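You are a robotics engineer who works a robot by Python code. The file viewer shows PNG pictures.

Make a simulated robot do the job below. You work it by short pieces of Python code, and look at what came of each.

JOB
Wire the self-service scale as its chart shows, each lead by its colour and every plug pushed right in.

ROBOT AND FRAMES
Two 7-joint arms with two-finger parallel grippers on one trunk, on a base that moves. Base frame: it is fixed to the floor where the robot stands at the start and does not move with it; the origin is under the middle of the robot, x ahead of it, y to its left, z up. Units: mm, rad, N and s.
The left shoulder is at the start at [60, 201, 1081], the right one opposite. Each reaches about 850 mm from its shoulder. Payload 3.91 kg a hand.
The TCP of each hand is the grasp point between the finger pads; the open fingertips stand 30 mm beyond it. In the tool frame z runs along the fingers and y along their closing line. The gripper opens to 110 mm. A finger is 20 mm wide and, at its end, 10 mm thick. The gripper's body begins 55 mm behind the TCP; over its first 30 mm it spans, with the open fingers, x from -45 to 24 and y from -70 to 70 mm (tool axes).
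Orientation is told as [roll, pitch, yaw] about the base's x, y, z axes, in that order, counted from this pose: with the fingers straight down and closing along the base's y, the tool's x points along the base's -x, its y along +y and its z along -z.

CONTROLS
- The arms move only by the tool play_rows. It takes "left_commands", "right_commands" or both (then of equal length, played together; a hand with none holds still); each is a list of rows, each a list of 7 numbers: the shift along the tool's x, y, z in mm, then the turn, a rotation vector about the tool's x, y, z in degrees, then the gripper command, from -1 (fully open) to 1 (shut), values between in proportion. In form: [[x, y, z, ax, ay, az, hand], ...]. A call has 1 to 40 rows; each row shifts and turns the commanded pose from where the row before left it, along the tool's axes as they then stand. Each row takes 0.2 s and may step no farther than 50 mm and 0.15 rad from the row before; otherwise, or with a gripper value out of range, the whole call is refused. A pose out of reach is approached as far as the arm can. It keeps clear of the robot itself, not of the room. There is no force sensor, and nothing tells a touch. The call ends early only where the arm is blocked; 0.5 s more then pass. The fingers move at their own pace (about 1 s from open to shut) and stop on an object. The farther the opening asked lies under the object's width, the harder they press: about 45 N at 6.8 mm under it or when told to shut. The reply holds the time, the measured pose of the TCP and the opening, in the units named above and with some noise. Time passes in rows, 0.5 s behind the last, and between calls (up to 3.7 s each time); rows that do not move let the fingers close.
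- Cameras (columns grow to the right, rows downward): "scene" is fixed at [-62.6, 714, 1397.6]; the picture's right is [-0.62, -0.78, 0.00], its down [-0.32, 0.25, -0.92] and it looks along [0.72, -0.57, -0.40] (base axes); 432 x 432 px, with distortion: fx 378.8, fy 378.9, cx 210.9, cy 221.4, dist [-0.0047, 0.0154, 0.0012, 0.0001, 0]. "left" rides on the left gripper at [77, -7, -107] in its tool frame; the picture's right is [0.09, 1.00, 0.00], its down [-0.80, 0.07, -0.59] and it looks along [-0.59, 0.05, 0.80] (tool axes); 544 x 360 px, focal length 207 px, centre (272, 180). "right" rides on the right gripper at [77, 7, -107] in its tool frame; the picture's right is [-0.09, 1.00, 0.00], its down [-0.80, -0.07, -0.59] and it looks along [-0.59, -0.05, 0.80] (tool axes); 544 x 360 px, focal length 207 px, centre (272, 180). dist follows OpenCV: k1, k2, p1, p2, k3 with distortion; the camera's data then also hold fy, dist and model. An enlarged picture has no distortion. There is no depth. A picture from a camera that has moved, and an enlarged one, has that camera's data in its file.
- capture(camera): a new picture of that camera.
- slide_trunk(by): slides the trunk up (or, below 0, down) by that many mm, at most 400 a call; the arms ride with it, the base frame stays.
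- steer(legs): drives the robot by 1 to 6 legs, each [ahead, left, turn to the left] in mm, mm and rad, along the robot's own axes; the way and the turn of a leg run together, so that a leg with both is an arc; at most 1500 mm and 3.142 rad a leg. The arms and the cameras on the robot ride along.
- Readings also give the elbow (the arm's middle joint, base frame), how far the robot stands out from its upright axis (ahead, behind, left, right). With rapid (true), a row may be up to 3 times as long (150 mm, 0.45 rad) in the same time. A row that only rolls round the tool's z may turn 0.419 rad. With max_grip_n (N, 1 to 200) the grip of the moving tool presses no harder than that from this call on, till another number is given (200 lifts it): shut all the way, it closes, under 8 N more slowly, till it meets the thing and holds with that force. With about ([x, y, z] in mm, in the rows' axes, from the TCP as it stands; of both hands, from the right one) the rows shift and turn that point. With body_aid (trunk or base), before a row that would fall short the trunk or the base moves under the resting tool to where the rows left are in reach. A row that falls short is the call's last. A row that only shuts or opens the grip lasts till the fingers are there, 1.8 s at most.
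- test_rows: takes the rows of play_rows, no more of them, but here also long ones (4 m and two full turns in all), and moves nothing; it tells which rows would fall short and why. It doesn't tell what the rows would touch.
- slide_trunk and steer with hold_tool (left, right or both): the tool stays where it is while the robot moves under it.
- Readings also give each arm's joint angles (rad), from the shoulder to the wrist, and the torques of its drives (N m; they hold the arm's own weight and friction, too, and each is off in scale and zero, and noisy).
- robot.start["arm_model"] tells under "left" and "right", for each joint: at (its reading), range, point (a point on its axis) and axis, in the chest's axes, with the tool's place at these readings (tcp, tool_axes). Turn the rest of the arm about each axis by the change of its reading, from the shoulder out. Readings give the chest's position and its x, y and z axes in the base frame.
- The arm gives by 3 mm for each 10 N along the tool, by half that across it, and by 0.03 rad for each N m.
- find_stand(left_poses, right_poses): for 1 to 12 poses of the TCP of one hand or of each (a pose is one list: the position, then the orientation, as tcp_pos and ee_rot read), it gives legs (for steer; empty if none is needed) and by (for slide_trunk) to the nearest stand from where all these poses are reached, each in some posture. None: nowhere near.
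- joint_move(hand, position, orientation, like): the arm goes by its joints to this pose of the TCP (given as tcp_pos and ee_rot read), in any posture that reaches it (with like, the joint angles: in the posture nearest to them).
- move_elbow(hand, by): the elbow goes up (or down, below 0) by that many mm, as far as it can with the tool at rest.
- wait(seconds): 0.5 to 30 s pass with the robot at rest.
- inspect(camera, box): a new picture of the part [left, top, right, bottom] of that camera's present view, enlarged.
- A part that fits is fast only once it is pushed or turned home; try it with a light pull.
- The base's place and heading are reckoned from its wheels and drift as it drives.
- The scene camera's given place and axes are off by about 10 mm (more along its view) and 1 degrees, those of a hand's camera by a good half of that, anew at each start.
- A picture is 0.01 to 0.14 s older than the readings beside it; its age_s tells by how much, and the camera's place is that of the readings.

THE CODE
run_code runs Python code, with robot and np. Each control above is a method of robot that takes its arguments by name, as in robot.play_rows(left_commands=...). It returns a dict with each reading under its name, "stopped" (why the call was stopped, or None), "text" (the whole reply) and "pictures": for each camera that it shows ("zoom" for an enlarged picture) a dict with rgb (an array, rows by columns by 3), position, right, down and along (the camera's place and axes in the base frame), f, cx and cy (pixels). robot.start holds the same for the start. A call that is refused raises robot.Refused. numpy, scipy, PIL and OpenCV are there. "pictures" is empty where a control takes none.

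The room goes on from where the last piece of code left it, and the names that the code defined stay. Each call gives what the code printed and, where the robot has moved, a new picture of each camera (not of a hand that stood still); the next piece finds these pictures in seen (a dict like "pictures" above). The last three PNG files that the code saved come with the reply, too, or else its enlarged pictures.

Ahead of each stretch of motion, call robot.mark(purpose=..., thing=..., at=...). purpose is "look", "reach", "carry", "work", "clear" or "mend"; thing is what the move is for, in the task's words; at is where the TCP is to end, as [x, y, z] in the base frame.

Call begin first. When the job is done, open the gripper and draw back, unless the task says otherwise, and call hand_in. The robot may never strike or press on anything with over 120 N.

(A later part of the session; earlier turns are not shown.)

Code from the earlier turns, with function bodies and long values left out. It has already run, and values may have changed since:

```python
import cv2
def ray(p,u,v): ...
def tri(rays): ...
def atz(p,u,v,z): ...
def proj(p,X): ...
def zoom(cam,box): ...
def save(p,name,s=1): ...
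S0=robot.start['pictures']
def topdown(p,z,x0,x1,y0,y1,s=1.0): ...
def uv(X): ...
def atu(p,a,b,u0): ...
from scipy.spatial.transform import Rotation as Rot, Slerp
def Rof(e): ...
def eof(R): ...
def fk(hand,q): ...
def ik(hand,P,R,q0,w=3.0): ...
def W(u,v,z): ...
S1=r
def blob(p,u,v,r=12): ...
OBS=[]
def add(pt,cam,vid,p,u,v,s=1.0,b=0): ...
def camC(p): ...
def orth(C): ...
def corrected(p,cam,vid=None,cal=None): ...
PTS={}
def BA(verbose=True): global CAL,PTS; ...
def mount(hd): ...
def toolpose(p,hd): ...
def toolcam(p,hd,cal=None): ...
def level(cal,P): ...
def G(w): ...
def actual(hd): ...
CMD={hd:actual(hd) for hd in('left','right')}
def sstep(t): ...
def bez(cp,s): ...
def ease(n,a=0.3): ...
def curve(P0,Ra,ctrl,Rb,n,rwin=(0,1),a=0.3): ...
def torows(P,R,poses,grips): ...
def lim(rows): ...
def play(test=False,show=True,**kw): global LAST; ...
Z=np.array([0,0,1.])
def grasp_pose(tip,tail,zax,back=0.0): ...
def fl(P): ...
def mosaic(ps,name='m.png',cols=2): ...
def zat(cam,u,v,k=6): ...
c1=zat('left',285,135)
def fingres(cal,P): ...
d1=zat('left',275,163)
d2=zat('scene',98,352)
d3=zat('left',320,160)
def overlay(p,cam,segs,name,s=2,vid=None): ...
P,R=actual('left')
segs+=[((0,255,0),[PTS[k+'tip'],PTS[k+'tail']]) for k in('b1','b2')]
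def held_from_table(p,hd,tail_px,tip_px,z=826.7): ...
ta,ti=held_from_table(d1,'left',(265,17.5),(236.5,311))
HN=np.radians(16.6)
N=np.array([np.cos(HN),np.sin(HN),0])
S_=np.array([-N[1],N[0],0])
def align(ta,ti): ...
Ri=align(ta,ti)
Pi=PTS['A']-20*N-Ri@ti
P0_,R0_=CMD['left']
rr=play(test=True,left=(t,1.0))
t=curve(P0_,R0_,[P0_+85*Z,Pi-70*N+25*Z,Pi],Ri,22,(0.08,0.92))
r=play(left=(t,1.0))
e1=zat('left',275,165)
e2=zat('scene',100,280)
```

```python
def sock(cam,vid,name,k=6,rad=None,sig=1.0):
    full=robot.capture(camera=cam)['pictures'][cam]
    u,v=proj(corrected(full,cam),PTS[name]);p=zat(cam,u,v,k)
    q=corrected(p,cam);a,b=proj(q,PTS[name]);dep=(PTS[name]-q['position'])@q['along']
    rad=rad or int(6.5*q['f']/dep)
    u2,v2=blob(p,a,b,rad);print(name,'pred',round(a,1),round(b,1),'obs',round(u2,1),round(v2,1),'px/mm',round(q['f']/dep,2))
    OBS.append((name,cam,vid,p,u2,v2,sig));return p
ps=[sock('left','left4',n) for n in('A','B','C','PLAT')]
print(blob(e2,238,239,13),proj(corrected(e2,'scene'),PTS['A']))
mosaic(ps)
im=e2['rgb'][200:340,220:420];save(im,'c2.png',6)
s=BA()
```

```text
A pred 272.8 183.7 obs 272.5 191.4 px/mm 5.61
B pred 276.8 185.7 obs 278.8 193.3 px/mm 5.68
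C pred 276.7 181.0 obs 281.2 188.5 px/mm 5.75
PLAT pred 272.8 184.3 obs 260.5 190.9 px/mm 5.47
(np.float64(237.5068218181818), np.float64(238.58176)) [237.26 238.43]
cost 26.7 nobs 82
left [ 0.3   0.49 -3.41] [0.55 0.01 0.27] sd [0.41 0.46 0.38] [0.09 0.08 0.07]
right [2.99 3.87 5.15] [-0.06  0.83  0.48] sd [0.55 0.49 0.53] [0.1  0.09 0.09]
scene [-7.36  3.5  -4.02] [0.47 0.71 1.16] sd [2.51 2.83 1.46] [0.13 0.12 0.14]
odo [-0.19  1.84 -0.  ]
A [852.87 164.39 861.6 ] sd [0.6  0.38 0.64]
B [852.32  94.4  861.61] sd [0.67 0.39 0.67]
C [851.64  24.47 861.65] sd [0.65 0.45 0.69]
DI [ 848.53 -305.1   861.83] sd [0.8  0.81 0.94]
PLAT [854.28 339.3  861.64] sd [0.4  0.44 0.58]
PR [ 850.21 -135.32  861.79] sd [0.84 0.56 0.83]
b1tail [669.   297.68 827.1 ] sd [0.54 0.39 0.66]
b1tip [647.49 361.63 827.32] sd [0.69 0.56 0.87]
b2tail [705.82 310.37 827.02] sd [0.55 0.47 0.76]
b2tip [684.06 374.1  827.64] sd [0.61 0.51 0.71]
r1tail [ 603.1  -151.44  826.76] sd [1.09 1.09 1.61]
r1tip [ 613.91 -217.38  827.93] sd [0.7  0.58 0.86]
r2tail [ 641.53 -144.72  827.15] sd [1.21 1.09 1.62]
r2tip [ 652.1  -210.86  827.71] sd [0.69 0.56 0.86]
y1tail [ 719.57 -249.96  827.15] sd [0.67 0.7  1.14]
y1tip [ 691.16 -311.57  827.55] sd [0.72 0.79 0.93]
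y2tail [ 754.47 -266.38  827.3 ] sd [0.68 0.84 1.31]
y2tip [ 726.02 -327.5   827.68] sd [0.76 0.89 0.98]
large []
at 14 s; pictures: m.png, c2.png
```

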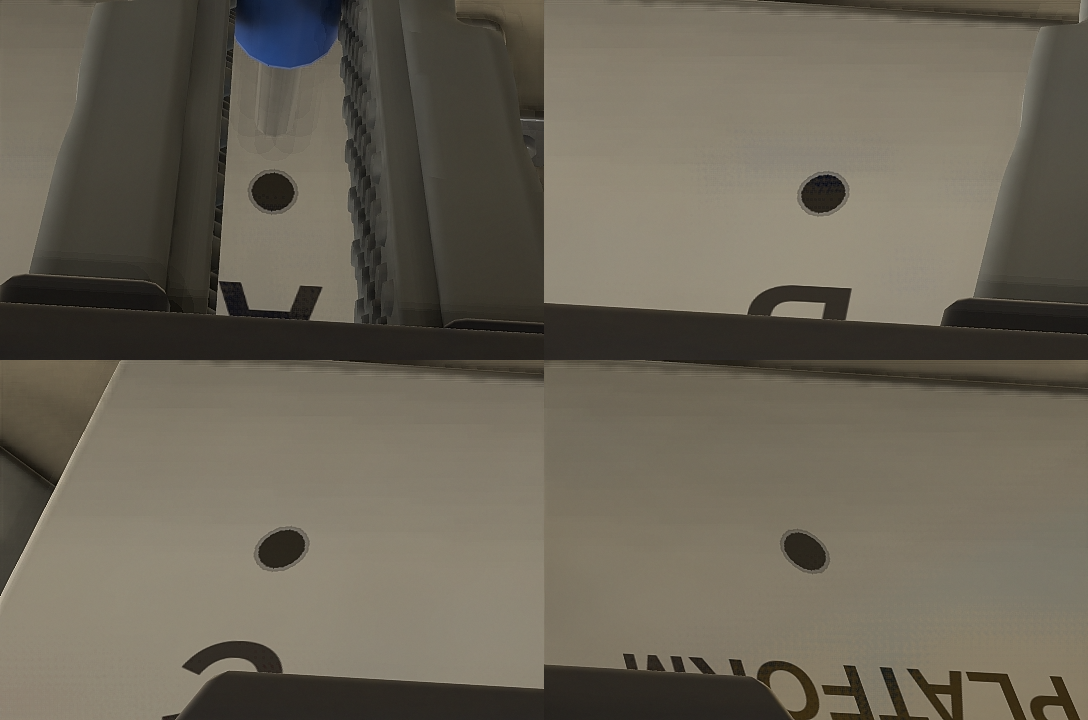

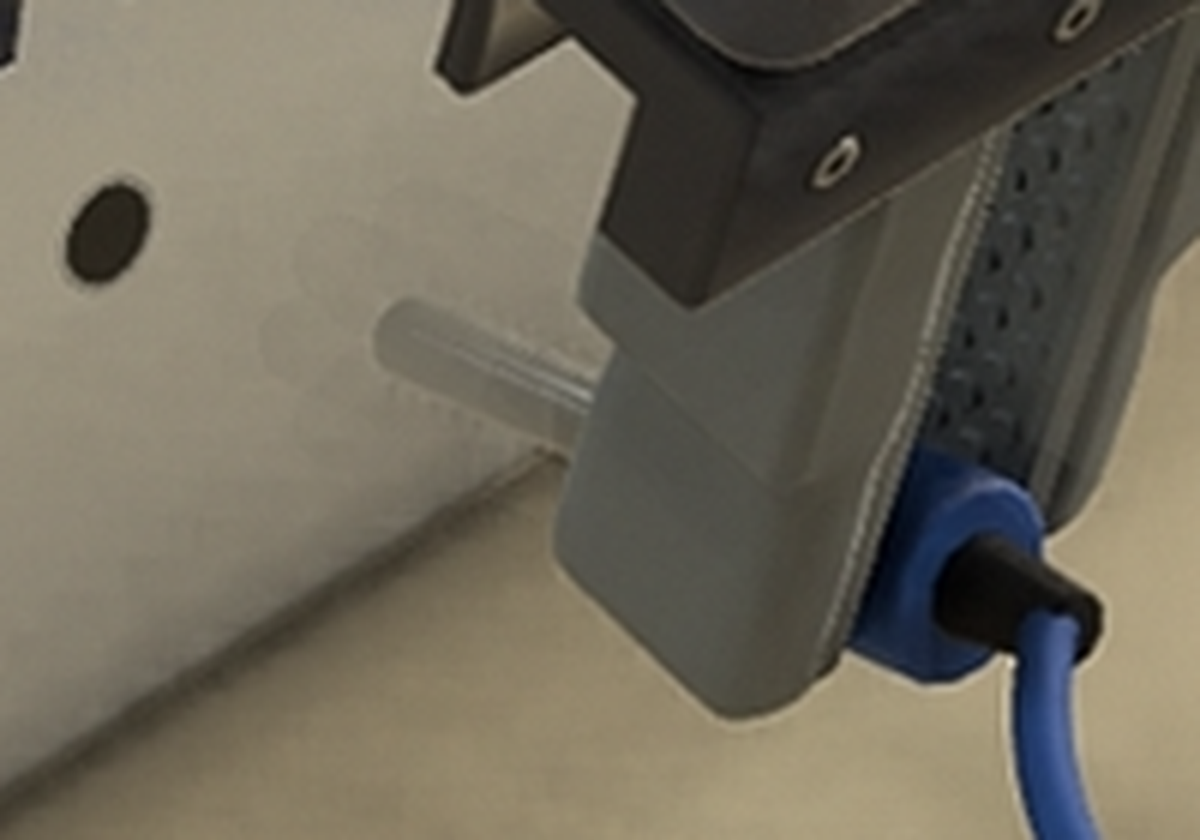

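```python
def ns(X): return np.array([X@N,X@S_,X[2]])
HN=np.radians(16.5);N=np.array([np.cos(HN),np.sin(HN),0]);S_=np.array([-N[1],N[0],0])
qs=corrected(e2,'scene');qh=corrected(e1,'left','left4')
tip,e=tri([ray(qs,284.2,254.6),ray(qh,236.5,297)]);print('tip',ns(tip-PTS['A']),e)
tail,e=tri([ray(qs,398.4,304.6),ray(qh,265,5.5)]);print('tail',ns(tail-PTS['A']),e, np.linalg.norm(tip-tail))
P,R=toolpose(e1,'left');print(R.T@(tail-P),R.T@(tip-P))
ta2,ti2=held_from_table(d1,'left',(265,17.5),(236.5,309),827.2);print(ta2,ti2, ns(P+R@ta2-PTS['A']),ns(P+R@ti2-PTS['A']))
def plugsegs(tail,tip,col=(255,0,0)):
    d=(tip-tail)/np.linalg.norm(tip-tail);a=np.cross(d,Z);a/=np.linalg.norm(a);b=np.cross(d,a);th=np.linspace(0,2*np.pi,33)
    return [(col,[tail+t*d+r*(np.cos(x)*a+np.sin(x)*b) for x in th]) for t,r in [(0,2.6),(10,3.8),(10,7.5),(38,7.5),(65,3),(67,2)]]+[(col,[tail,tip])]
overlay(e1,'left',plugsegs(tail,tip),'c1.png',2,'left4');overlay(e2,'scene',plugsegs(tail,tip),'c2.png',3)
overlay(c1,'left',plugsegs(PTS['b2tail'],PTS['b2tip'])+plugsegs(PTS['b1tail'],PTS['b1tip']),'c3.png',2,'left2')
```

```text
tip [-28.1   -1.13   1.65] [0.5929569589530783, 0.5929569589532692]
tail [-95.27  -1.42   0.33] [0.2190940786538739, 0.21909407865370442] 67.19048690863096
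[22.69 -0.5  19.52] [-38.65   0.83  46.9 ]
len 71.39402764655188 tail [704.6  310.84 827.2 ] tip [680.63 378.09 827.2 ]
[21.37 -0.51 20.83] [-43.23   0.77  51.2 ] [-93.52  -1.46  -0.29] [-22.12  -1.28  -0.29]
at 14 s; pictures: c1.png, c2.png, c3.png
```

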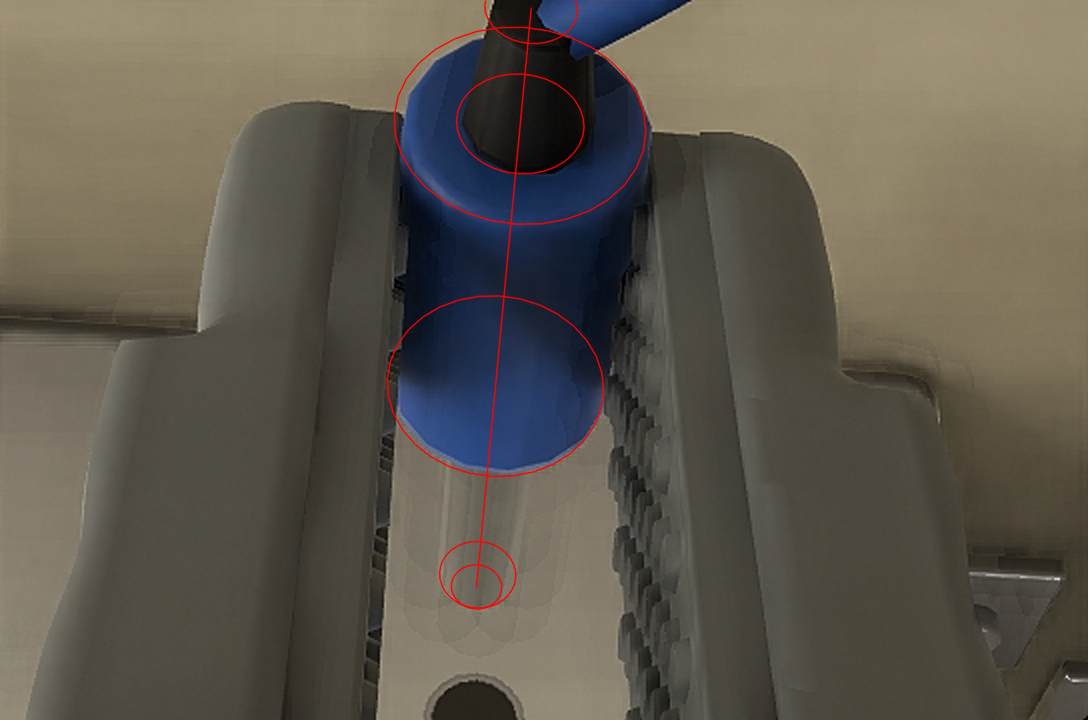

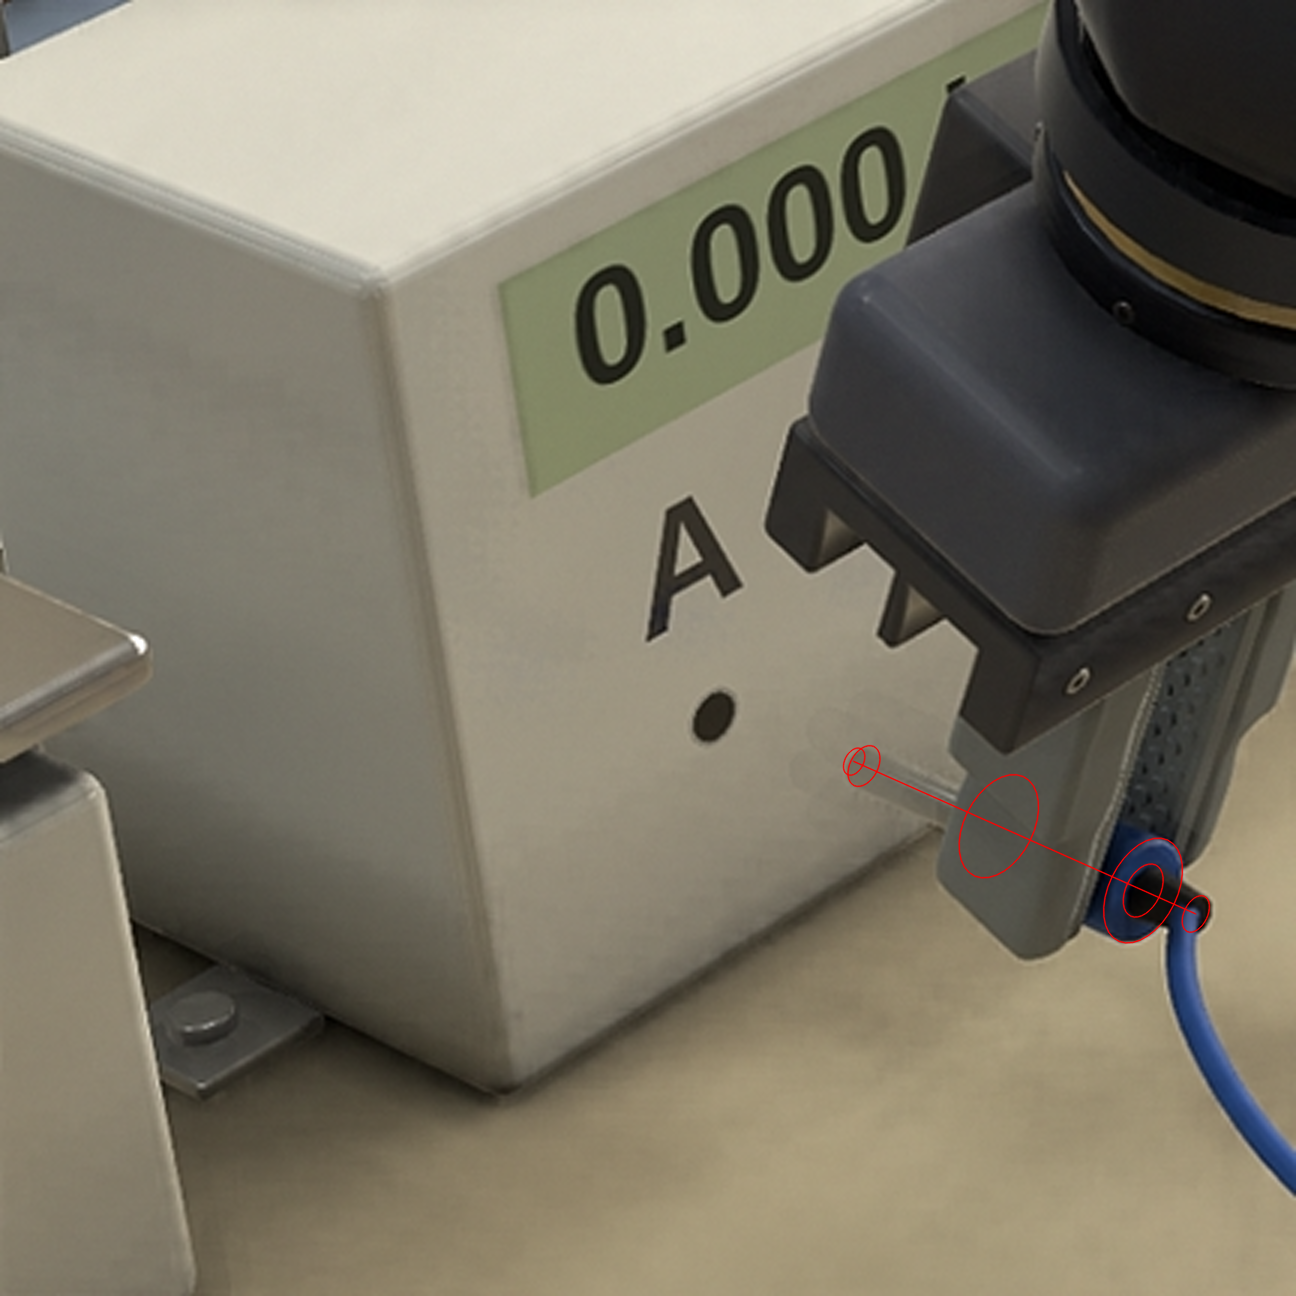

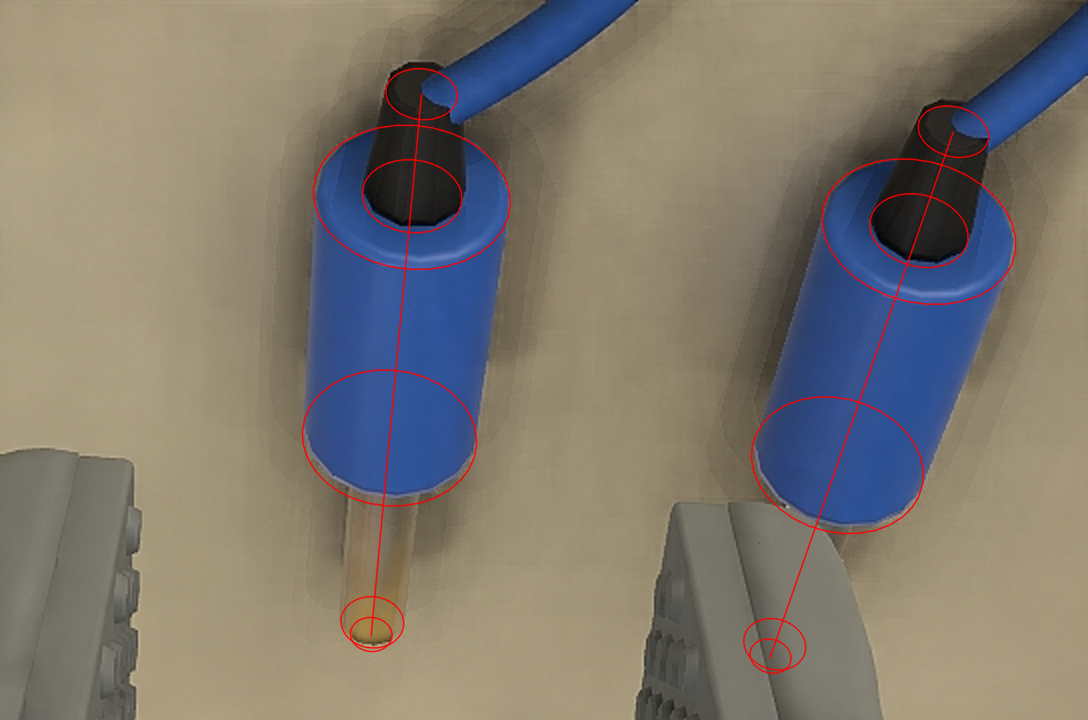

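```python
def correct(hd,tail,tip,target,n,rot=1.0,Pact=None):
    # rigid move that takes the held plug's tip to target and its axis to N, applied on the commanded pose
    d=(tip-tail)/np.linalg.norm(tip-tail);ax=np.cross(d,N);D=Rot.from_rotvec(ax*rot).as_matrix()
    P,R=actual(hd);Pn=target+D@(P-tip)
    Pc,Rc=CMD[hd];Pe=Pc+(Pn-P);Re=D@Rc
    lat=(Pe-Pc)-N*((Pe-Pc)@N)
    return curve(Pc,Rc,[Pc+lat+0.3*N*((Pe-Pc)@N),Pe],Re,n,(0,0.6))
tip_=tip+np.array([0,0,-0.3])
t=correct('left',tail,tip_,PTS['A']-3.5*N,5)
robot.mark(purpose='carry',thing='blue lead plug to socket A',at=fl(t[-1][0]))
r=play(left=(t,1.0))
held={'left':(R.T@(tail-P),R.T@(tip_-P))}
P,R=actual('left');print('tip',ns(P+R@held['left'][1]-PTS['A']))
e3=zat('left',272,180);e4=zat('scene',105,278)
overlay(e3,'left',plugsegs(P+R@held['left'][0],P+R@held['left'][1])[-3:-1],'c1.png',2)
save(e4['rgb'][170:310,170:370],'c2.png',6)
```

```text
left rows 5 (np.float64(6.3), np.float64(0.007))
t 15.7 stopped None
left uv [793.94 165.42 889.1 ] err [-1.19 -0.71  0.56] rot err deg [ 0.23 -0.13 -0.22] grip 13.4 q [0.012, 0.874, 0.236, 1.642, -1.244, 0.56, 1.059] tq [-6.98, -15.16, 2.32, -4.03, -0.25, -0.25, 0.0] elbow [ 527.93  317.63 1285.6 ]
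tip [-4.34  0.17  0.5 ]
at 16 s; pictures: scene, left, c1.png, c2.png
```

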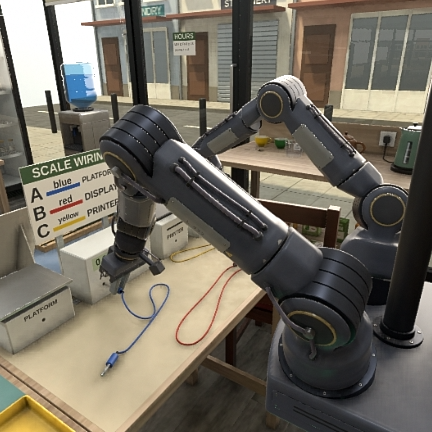

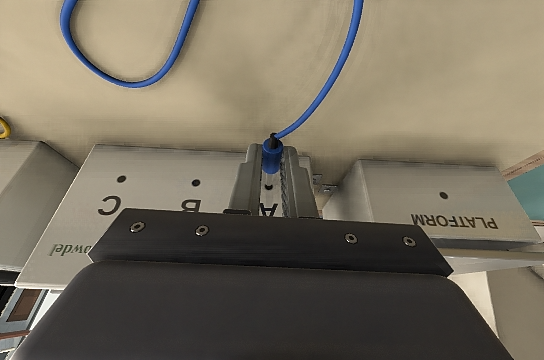

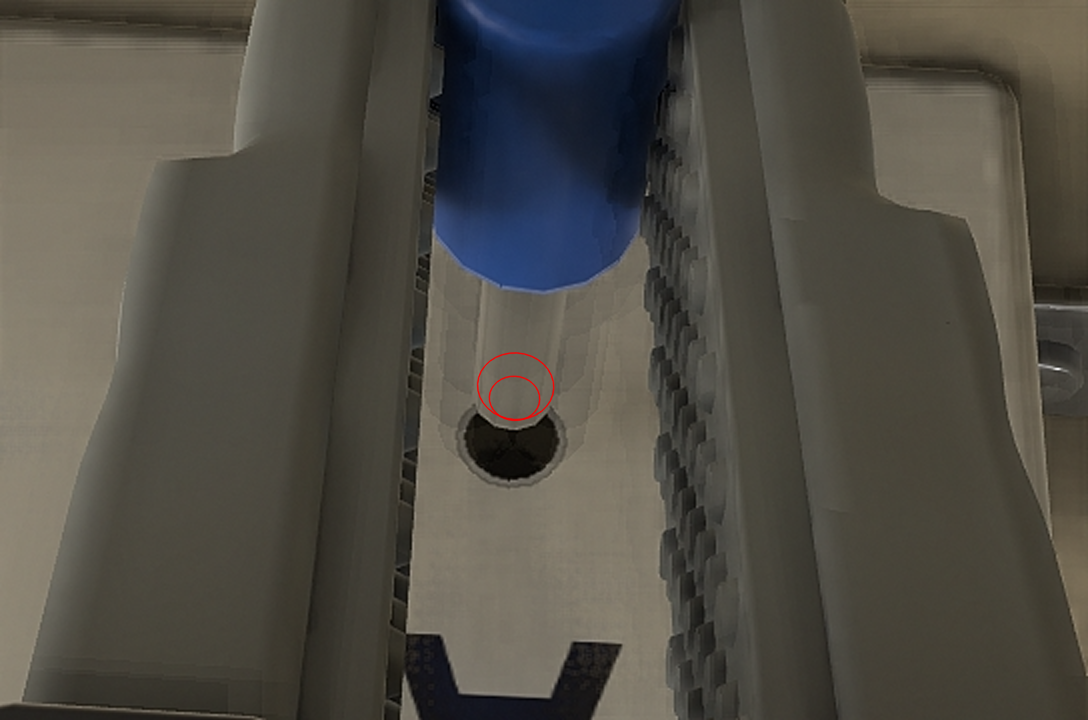

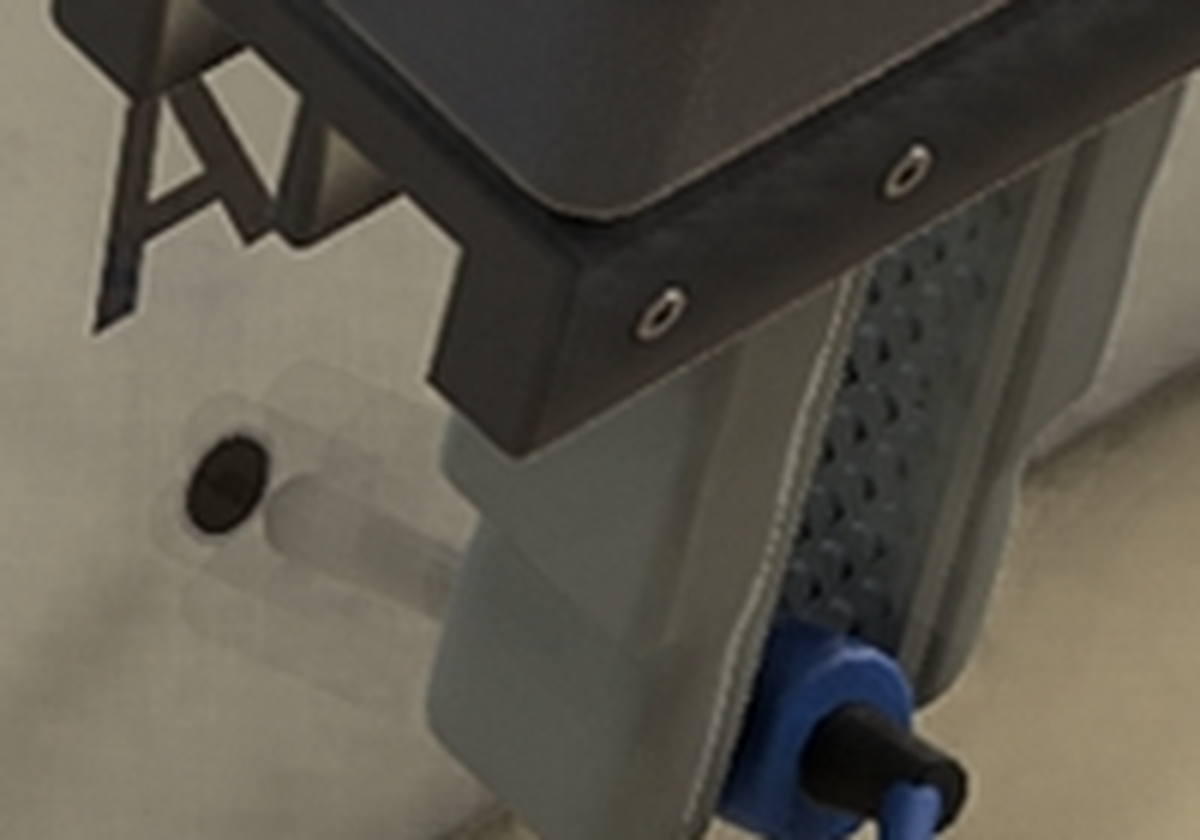

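```python
def push(hd,dist,n,lat=np.zeros(3)):
    Pc,Rc=CMD[hd];return curve(Pc,Rc,[Pc+lat+0.15*dist*N,Pc+lat+dist*N],Rc,n)
t=push('left',36.5,9,-0.3*Z)
robot.mark(purpose='work',thing='blue lead plug into socket A',at=fl(t[-1][0]))
r=play(left=(t,1.0))
P,R=actual('left');print('tip',ns(P+R@held['left'][1]-PTS['A']))
e5=zat('left',275,163);e6=zat('scene',105,278)
save(e5,'c1.png',2);save(e6,'c2.png',2)
```

```text
left rows 9 (np.float64(5.1), np.float64(0.0))
t 17.9 stopped None
left uv [827.4  165.05 888.66] err [-4.24 -0.76  0.42] rot err deg [ 0.18  0.48 -0.01] grip 13.4 q [0.04, 0.948, 0.283, 1.482, -1.157, 0.628, 0.915] tq [-7.32, -17.81, 2.41, -8.21, -1.28, -1.42, -0.03] elbow [ 537.22  318.24 1259.8 ]
tip [28.82  0.26 -0.53]
at 18 s; pictures: scene, left, c1.png, c2.png
```

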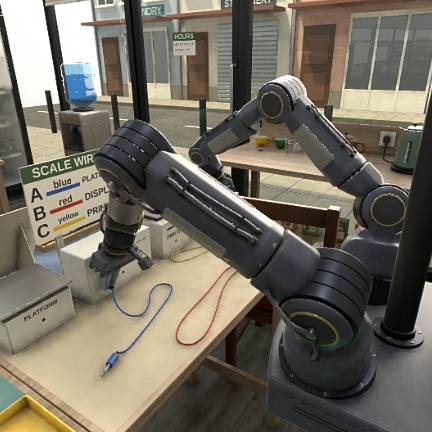

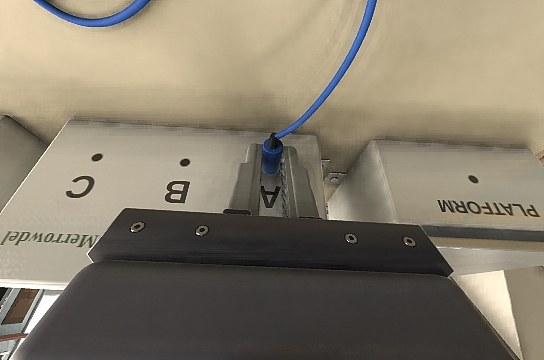

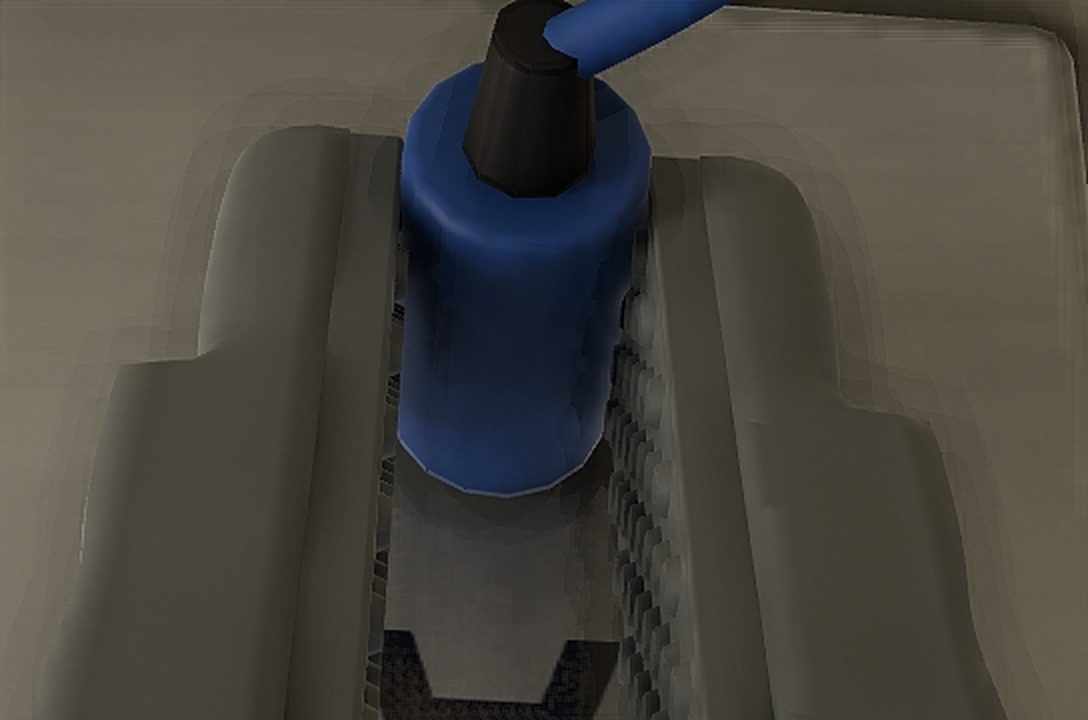

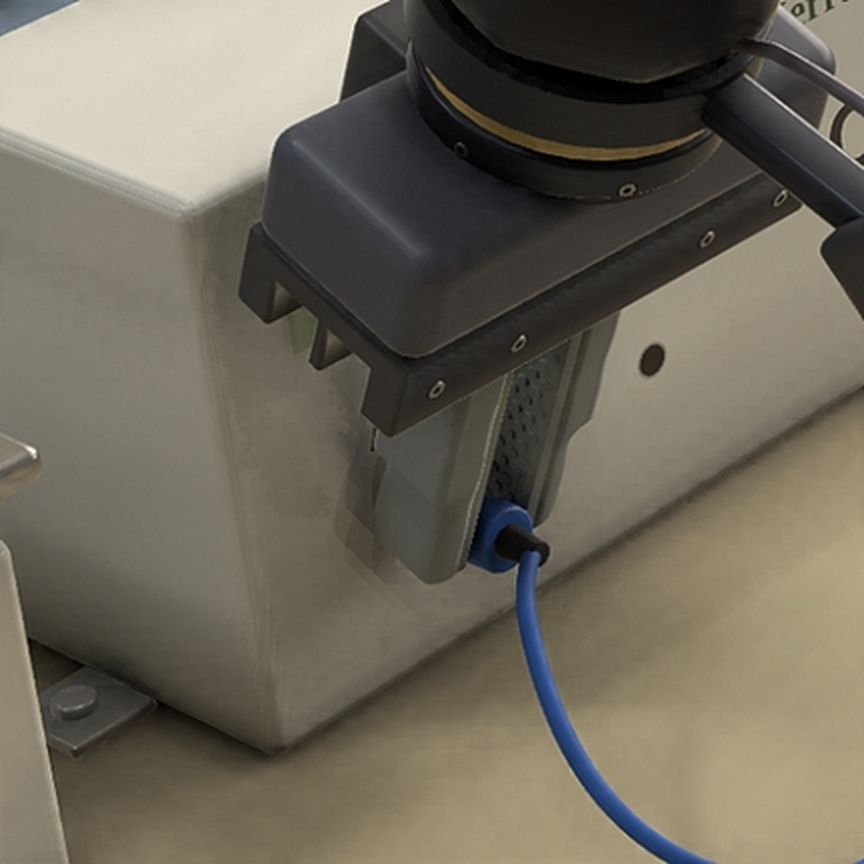

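```python
def status(hd,name):
    P,R=actual(hd);x=ns(P+R@held[hd][1]-PTS[name]);print('tip',x);return x
t=push('left',3.5,3)
robot.mark(purpose='work',thing='blue lead plug: press home in socket A',at=fl(t[-1][0]))
r=play(left=(t,1.0));status('left','A')
e7=zat('left',275,163);save(e7,'c1.png',2)
```

```text
left rows 3 (np.float64(1.4), np.float64(0.0))
t 18.7 stopped None
left uv [829.11 164.29 888.87] err [-6.02 -1.49  0.63] rot err deg [ 0.1   0.63 -0.01] grip 13.4 q [0.042, 0.953, 0.286, 1.47, -1.148, 0.635, 0.902] tq [-7.24, -18.19, 2.79, -10.25, -1.55, -1.85, -0.14] elbow [ 542.96  316.17 1261.3 ]
tip [30.47 -0.51 -0.46]
at 19 s; pictures: scene, c1.png
```

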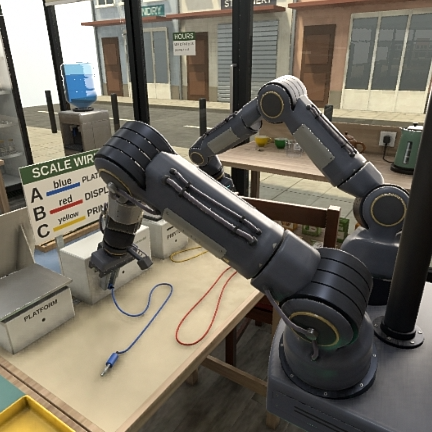

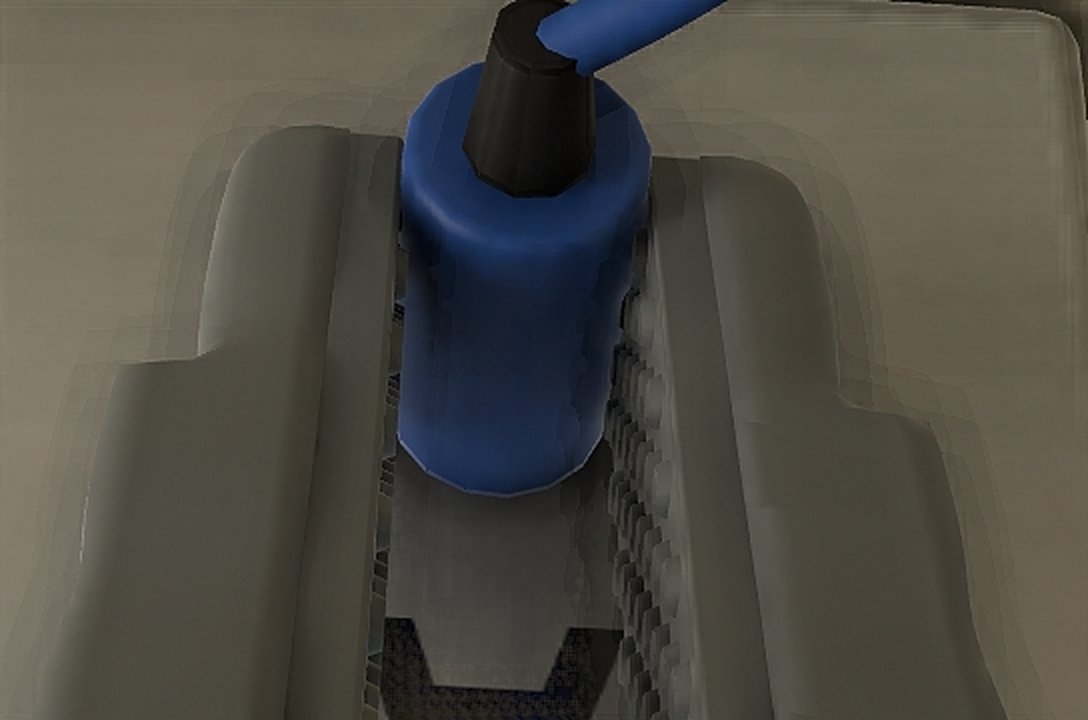

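```python
t=push('left',3.5,3)
robot.mark(purpose='work',thing='blue lead plug: press home in socket A',at=fl(t[-1][0]))
r=play(left=(t,1.0));status('left','A')
e8=zat('left',275,163);save(e8,'c1.png',2)
def shift(p1,p2,box):
    l,t_,r_,b=box;a=p1['rgb'].mean(2).astype('f4');c=p2['rgb'].mean(2).astype('f4')
    tpl=a[t_:b,l:r_];m=cv2.matchTemplate(c,tpl,cv2.TM_CCOEFF_NORMED);_,v,_,(x,y)=cv2.minMaxLoc(m);return x-l,y-t_,round(v,3)
print(shift(e7,e8,(200,300,300,350)))
```

```text
left rows 3 (np.float64(1.4), np.float64(0.0))
t 19.4 stopped None
left uv [829.68 163.94 889.52] err [-8.95 -1.8   1.28] rot err deg [0.27 1.01 0.25] grip 13.4 q [0.042, 0.96, 0.29, 1.457, -1.138, 0.649, 0.892] tq [-7.18, -19.28, 2.99, -13.15, -2.25, -2.87, -0.13] elbow [ 544.1   316.45 1258.6 ]
tip [30.86 -0.53 -0.17]
(0, 0, 0.991)
at 19 s; pictures: scene, c1.png
```

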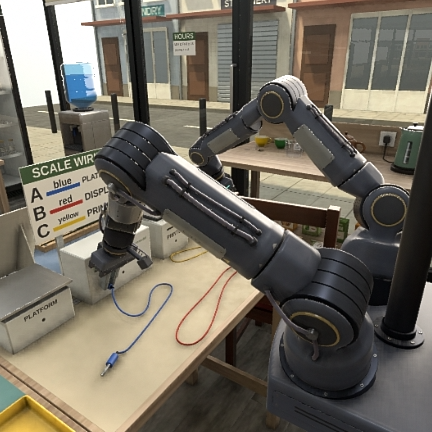

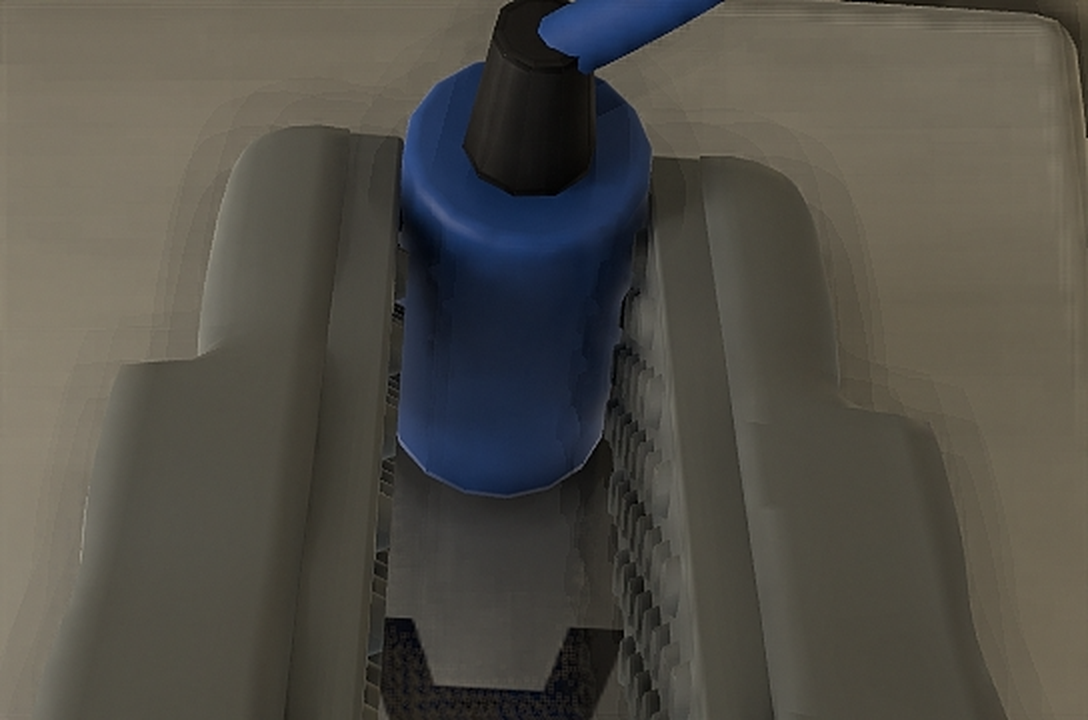

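```python
t=push('left',-10.0,4)
robot.mark(purpose='work',thing='blue lead plug: light pull check at socket A',at=fl(t[-1][0]))
r=play(left=(t,1.0));status('left','A')
e9=zat('left',275,163);save(e9,'c1.png',1)
print(shift(e8,e9,(200,300,300,350)),shift(e8,e9,(200,20,330,130)))
```

```text
left rows 4 (np.float64(3.1), np.float64(0.0))
t 20.5 stopped None
left uv [829.18 164.52 889.05] err [ 0.55 -1.31  0.8 ] rot err deg [0.13 0.29 0.1 ] grip 13.3 q [0.049, 0.949, 0.297, 1.485, -1.178, 0.634, 0.93] tq [-8.69, -18.17, 3.02, -5.03, -0.58, -0.74, -0.05] elbow [ 544.24  319.65 1260.6 ]
tip [30.71 -0.17  0.04]
(0, 2, 0.969) (0, 0, 0.994)
at 20 s; pictures: scene, c1.png
```

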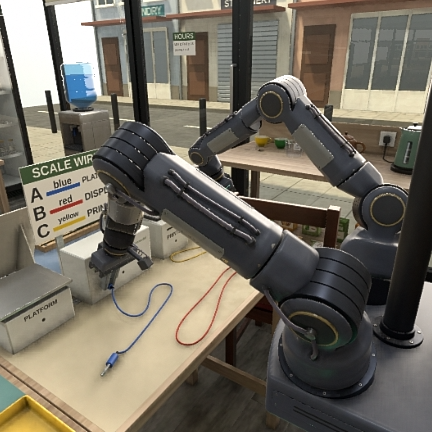

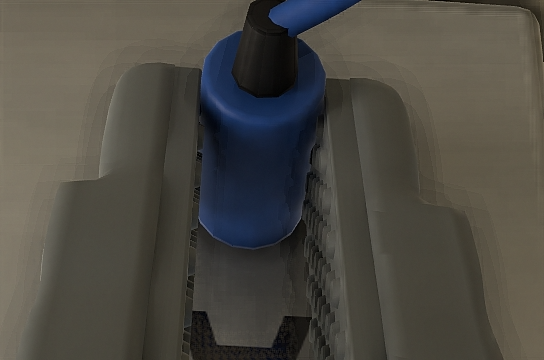

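```python
t=push('left',-2.0,2)
r=play(left=(t,1.0));status('left','A')
e10=zat('left',275,163);save(e10,'c1.png',1)
print(shift(e8,e10,(200,300,300,350)),shift(e8,e10,(200,20,330,130)))
```

```text
left rows 2 (np.float64(1.0), np.float64(0.0))
t 20.9 stopped None
left uv [828.97 165.78 888.74] err [ 2.33 -0.08  0.5 ] rot err deg [0.14 0.04 0.01] grip 13.3 q [0.049, 0.946, 0.293, 1.489, -1.182, 0.627, 0.934] tq [-8.93, -18.44, 3.24, -3.72, -0.18, -0.3, -0.08] elbow [ 544.24  319.65 1260.6 ]
tip [30.6   1.01 -0.03]
(-1, 3, 0.963) (0, -1, 0.989)
at 21 s; pictures: scene, c1.png
```

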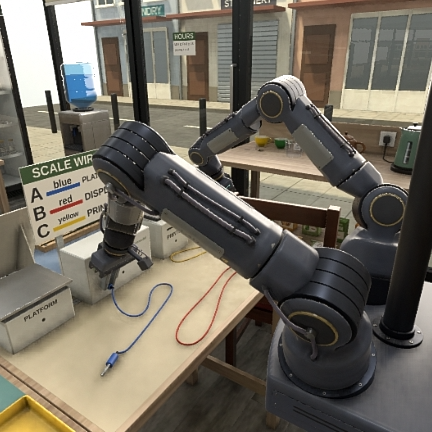

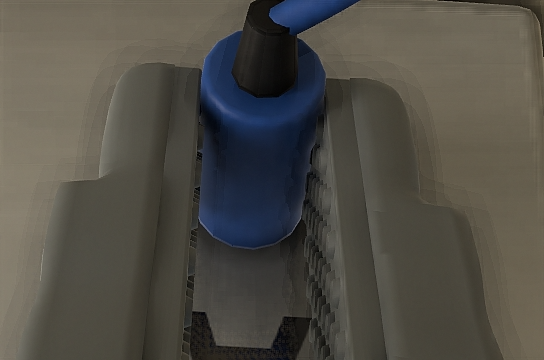

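```python
g1=zat('scene',108,358);save(g1,'c1.png',2)
q=corrected(g1,'scene');print({k:proj(q,PTS[k]) for k in('b1tip','b1tail')})
overlay(g1,'scene',plugsegs(PTS['b1tail'],PTS['b1tip']),'c1.png',2)
# obstacle boxes in (n,s,z)
FN=ns(PTS['A'])[0];print({k:ns(PTS[k]) for k in('PLAT','A','B','C','PR','DI')})
TZ=819.7
def sv(k): return ns(PTS[k])[1]
OBST={'main':([FN,sv('B')-115,TZ],[FN+120,sv('B')+115,TZ+133]),'plat':([FN,sv('PLAT')-80,TZ],[FN+160,sv('PLAT')+80,TZ+85]),'pan':([FN-10,sv('PLAT')-88,TZ+84],[FN+160,sv('PLAT')+88,TZ+98]),
'pr':([FN,sv('PR')-63,TZ],[FN+130,sv('PR')+63,TZ+130]),'di':([FN,sv('DI')-47,TZ],[FN+90,sv('DI')+47,TZ+88]),'head':([FN+20,sv('DI')-60,TZ+165],[FN+70,sv('DI')+60,TZ+230]),'chart':([FN+110,sv('B')-150,TZ],[FN+170,sv('B')+150,TZ+340])}
def boxpts(lo,hi,n=5): return np.array(np.meshgrid(*[np.linspace(a,b,n) for a,b in zip(lo,hi)])).reshape(3,-1).T
GP=np.vstack([boxpts([-45,-70,-85],[24,70,-55],7),boxpts([-45,-65,-120],[30,65,-85]),boxpts([-45,-45,-240],[45,45,-120]),boxpts([55,-30,-135],[102,30,-85]),boxpts([-10,-32,-55],[10,32,30])])
def clear(poses):
    out={}
    for P,R in poses:
        X=GP@R.T+P;X=np.c_[X@N,X@S_,X[:,2]]
        for k,(lo,hi) in OBST.items():
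            d=np.linalg.norm(np.maximum(0,np.maximum(np.array(lo)-X,X-np.array(hi))),axis=1).min();out[k]=min(out.get(k,1e9),round(float(d),1))
    return out
segs=[]
for k,(lo,hi) in OBST.items():
    f=lambda a,b,c:a*N+b*S_+c*Z
    segs.append(((255,0,0),[f(lo[0],lo[1],lo[2]),f(lo[0],hi[1],lo[2]),f(lo[0],hi[1],hi[2]),f(lo[0],lo[1],hi[2]),f(lo[0],lo[1],lo[2])]))
    segs.append(((0,255,0),[f(lo[0],hi[1],hi[2]),f(hi[0],hi[1],hi[2]),f(hi[0],lo[1],hi[2]),f(lo[0],lo[1],hi[2])]))
pp=dict(S1['pictures'].get('scene',S0['scene']));overlay(S0['scene'],'scene',segs,'c2.png',3)
Pl,Rl,dl=grasp_pose(PTS['b1tip'],PTS['b1tail'],827.2,back=1.5);preL=Pl-45*Rl[:,2]
Pc,Rc=CMD['left']
t=curve(Pc,Rc,[Pc-110*Rc[:,2],preL-90*Rl[:,2],preL],Rl,22,(0.15,0.95))
print(clear([CMD['left']]),clear(t[2:]));play(test=True,left=(t,G(32)))
```

```text
{'b1tip': array([174.66, 322.45]), 'b1tail': array([272.29, 180.37])}
{'PLAT': array([851.28, 346.74, 861.64]), 'A': array([851.4 , 171.82, 861.6 ]), 'B': array([851.46, 101.83, 861.61]), 'C': array([851.4 ,  31.91, 861.65]), 'PR': array([ 851.36, -127.89,  861.79]), 'DI': array([ 851.16, -297.68,  861.83])}
{'main': 4.2, 'plat': 55.7, 'pan': 37.8, 'pr': 168.0, 'di': 356.9, 'head': 342.6, 'chart': 114.2} {'main': 11.2, 'plat': 62.4, 'pan': 51.5, 'pr': 170.5, 'di': 360.1, 'head': 343.4, 'chart': 121.2}
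left rows 22 (np.float64(15.1), np.float64(0.14))
every row is in reach
at 21 s; pictures: scene, c1.png, c2.png
```

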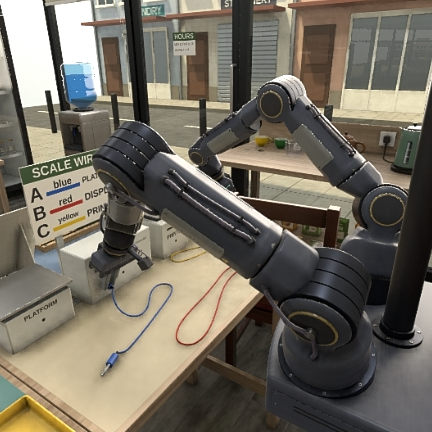

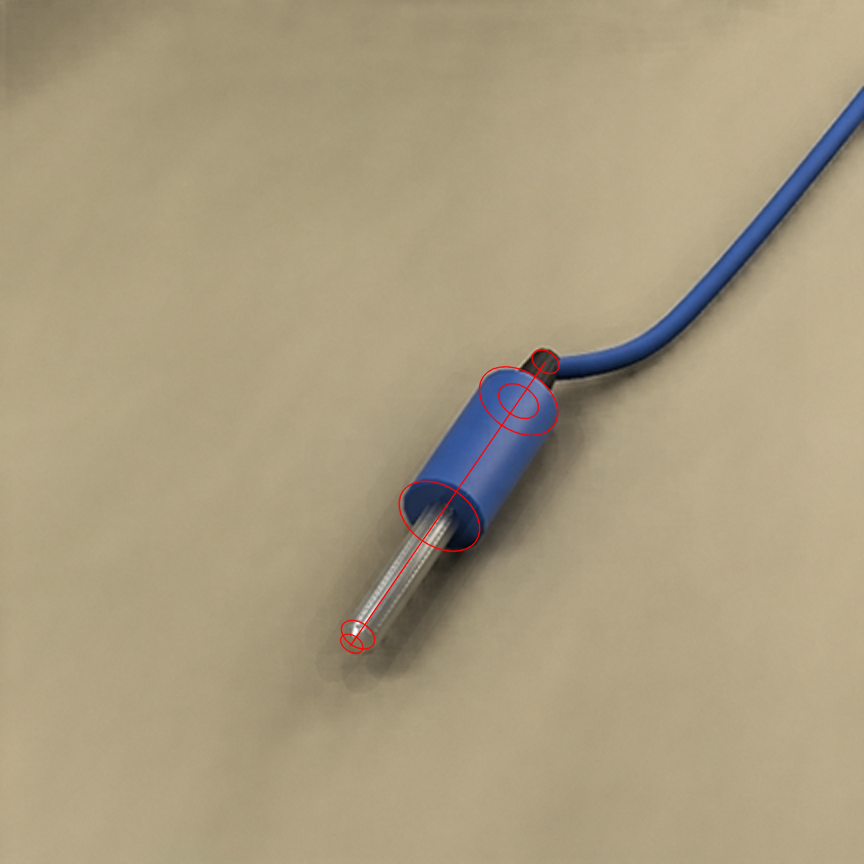

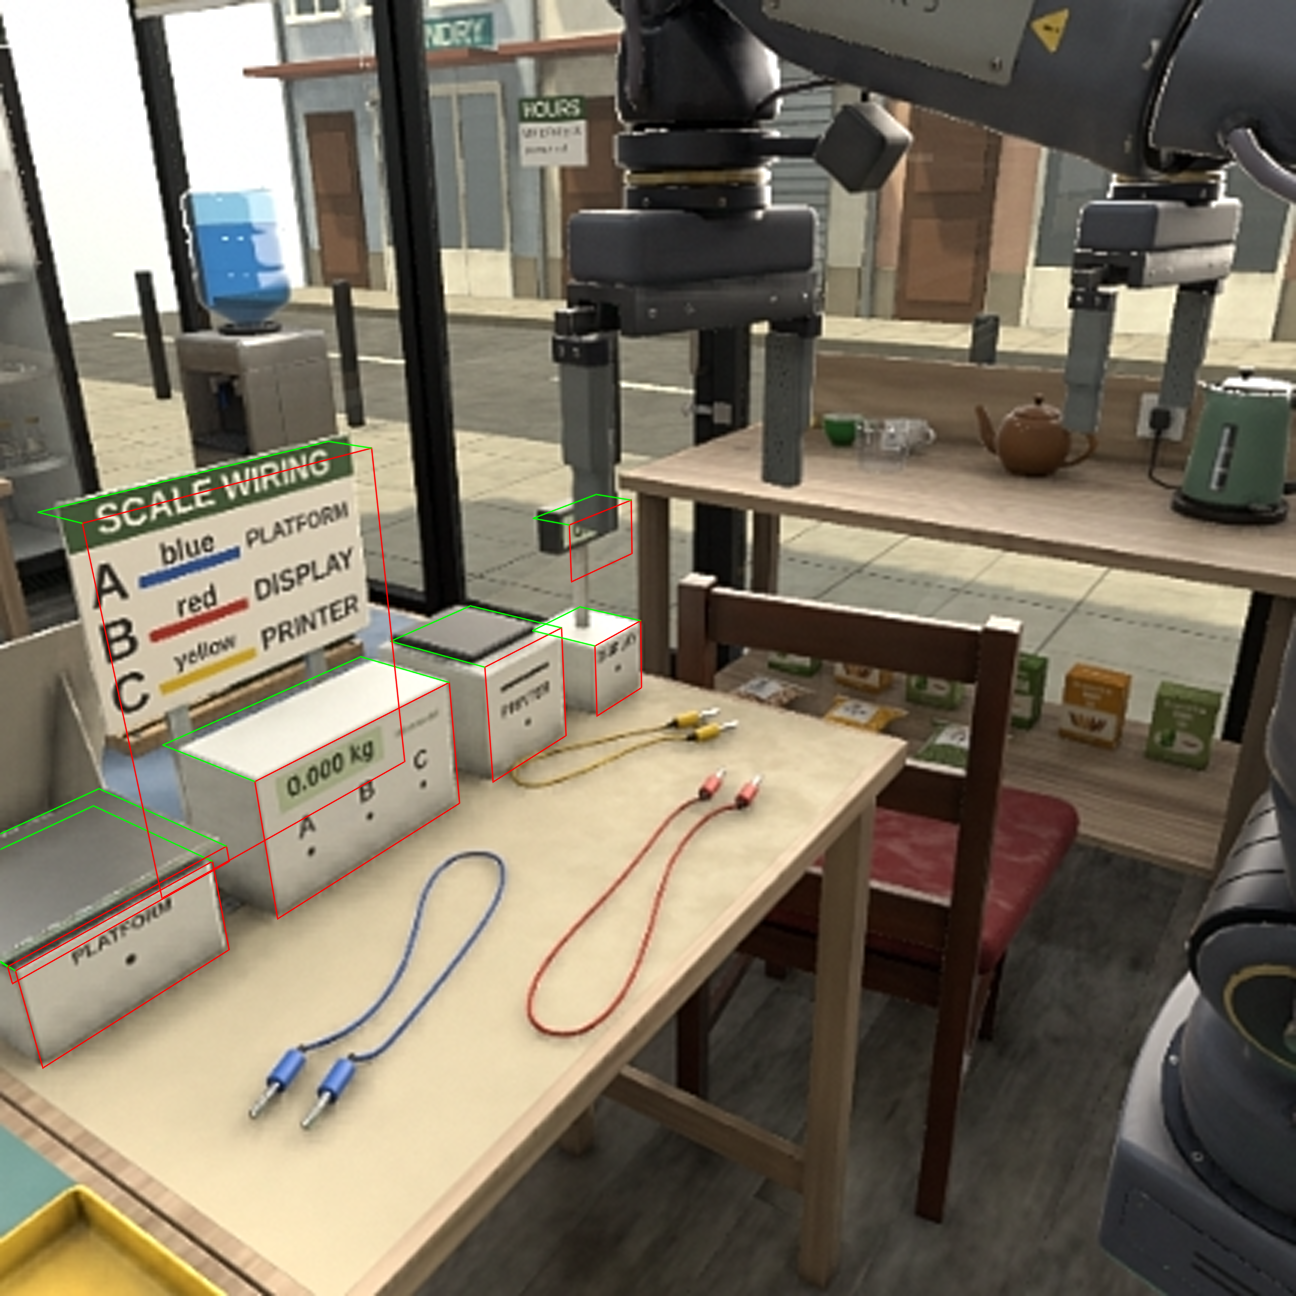

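```python
Pl,Rl,dl=grasp_pose(PTS['b1tip'],PTS['b1tail'],827.6,back=2.0)
Pc,Rc=CMD['left']
robot.mark(purpose='clear',thing='blue lead plug in socket A',at=fl(Pc))
r=play(left=([(Pc,Rc)],G(34)))
t=curve(Pc,Rc,[Pc-130*Rc[:,2],Pl-170*Rl[:,2],Pl],Rl,26,(0.13,0.8))
print(clear(t[2:]),uv(Pl));
robot.mark(purpose='reach',thing='blue lead, second plug',at=fl(Pl))
r=play(left=(t,G(34)))
h1=zat('left',275,163);h2=zat('scene',108,352);h3=zat('scene',108,282)
overlay(h1,'left',plugsegs(PTS['b1tail'],PTS['b1tip']),'c1.png',2);save(np.hstack([h2['rgb'],h3['rgb']]),'c2.png',1.8)
```

```text
left rows 1 (np.float64(0.0), np.float64(0.0))
t 21.9 stopped None
left uv [826.76 164.74 889.69] err [ 0.12 -1.11  1.45] rot err deg [0.08 0.16 0.  ] grip 34.2 q [0.047, 0.942, 0.293, 1.496, -1.182, 0.627, 0.937] tq [-8.03, -16.28, 2.49, -4.4, -0.28, -0.23, 0.02] elbow [ 542.57  320.37 1263.2 ]
{'main': 10.2, 'plat': 62.5, 'pan': 50.7, 'pr': 169.9, 'di': 359.5, 'head': 343.0, 'chart': 120.2} [665.25 308.84 852.5 ]
left rows 26 (np.float64(15.8), np.float64(0.141))
t 27.4 stopped None
left uv [662.77 307.7  854.13] err [-2.48 -1.14  1.63] rot err deg [ 0.12 -0.01 -0.08] grip 34.2 q [-0.082, 0.86, -0.112, 1.728, -0.876, 0.951, 2.59] tq [-6.65, -14.12, 0.08, -3.13, -0.28, 0.3, -0.01] elbow [ 520.81  293.98 1294.2 ]
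at 27 s; pictures: scene, left, c1.png, c2.png
```

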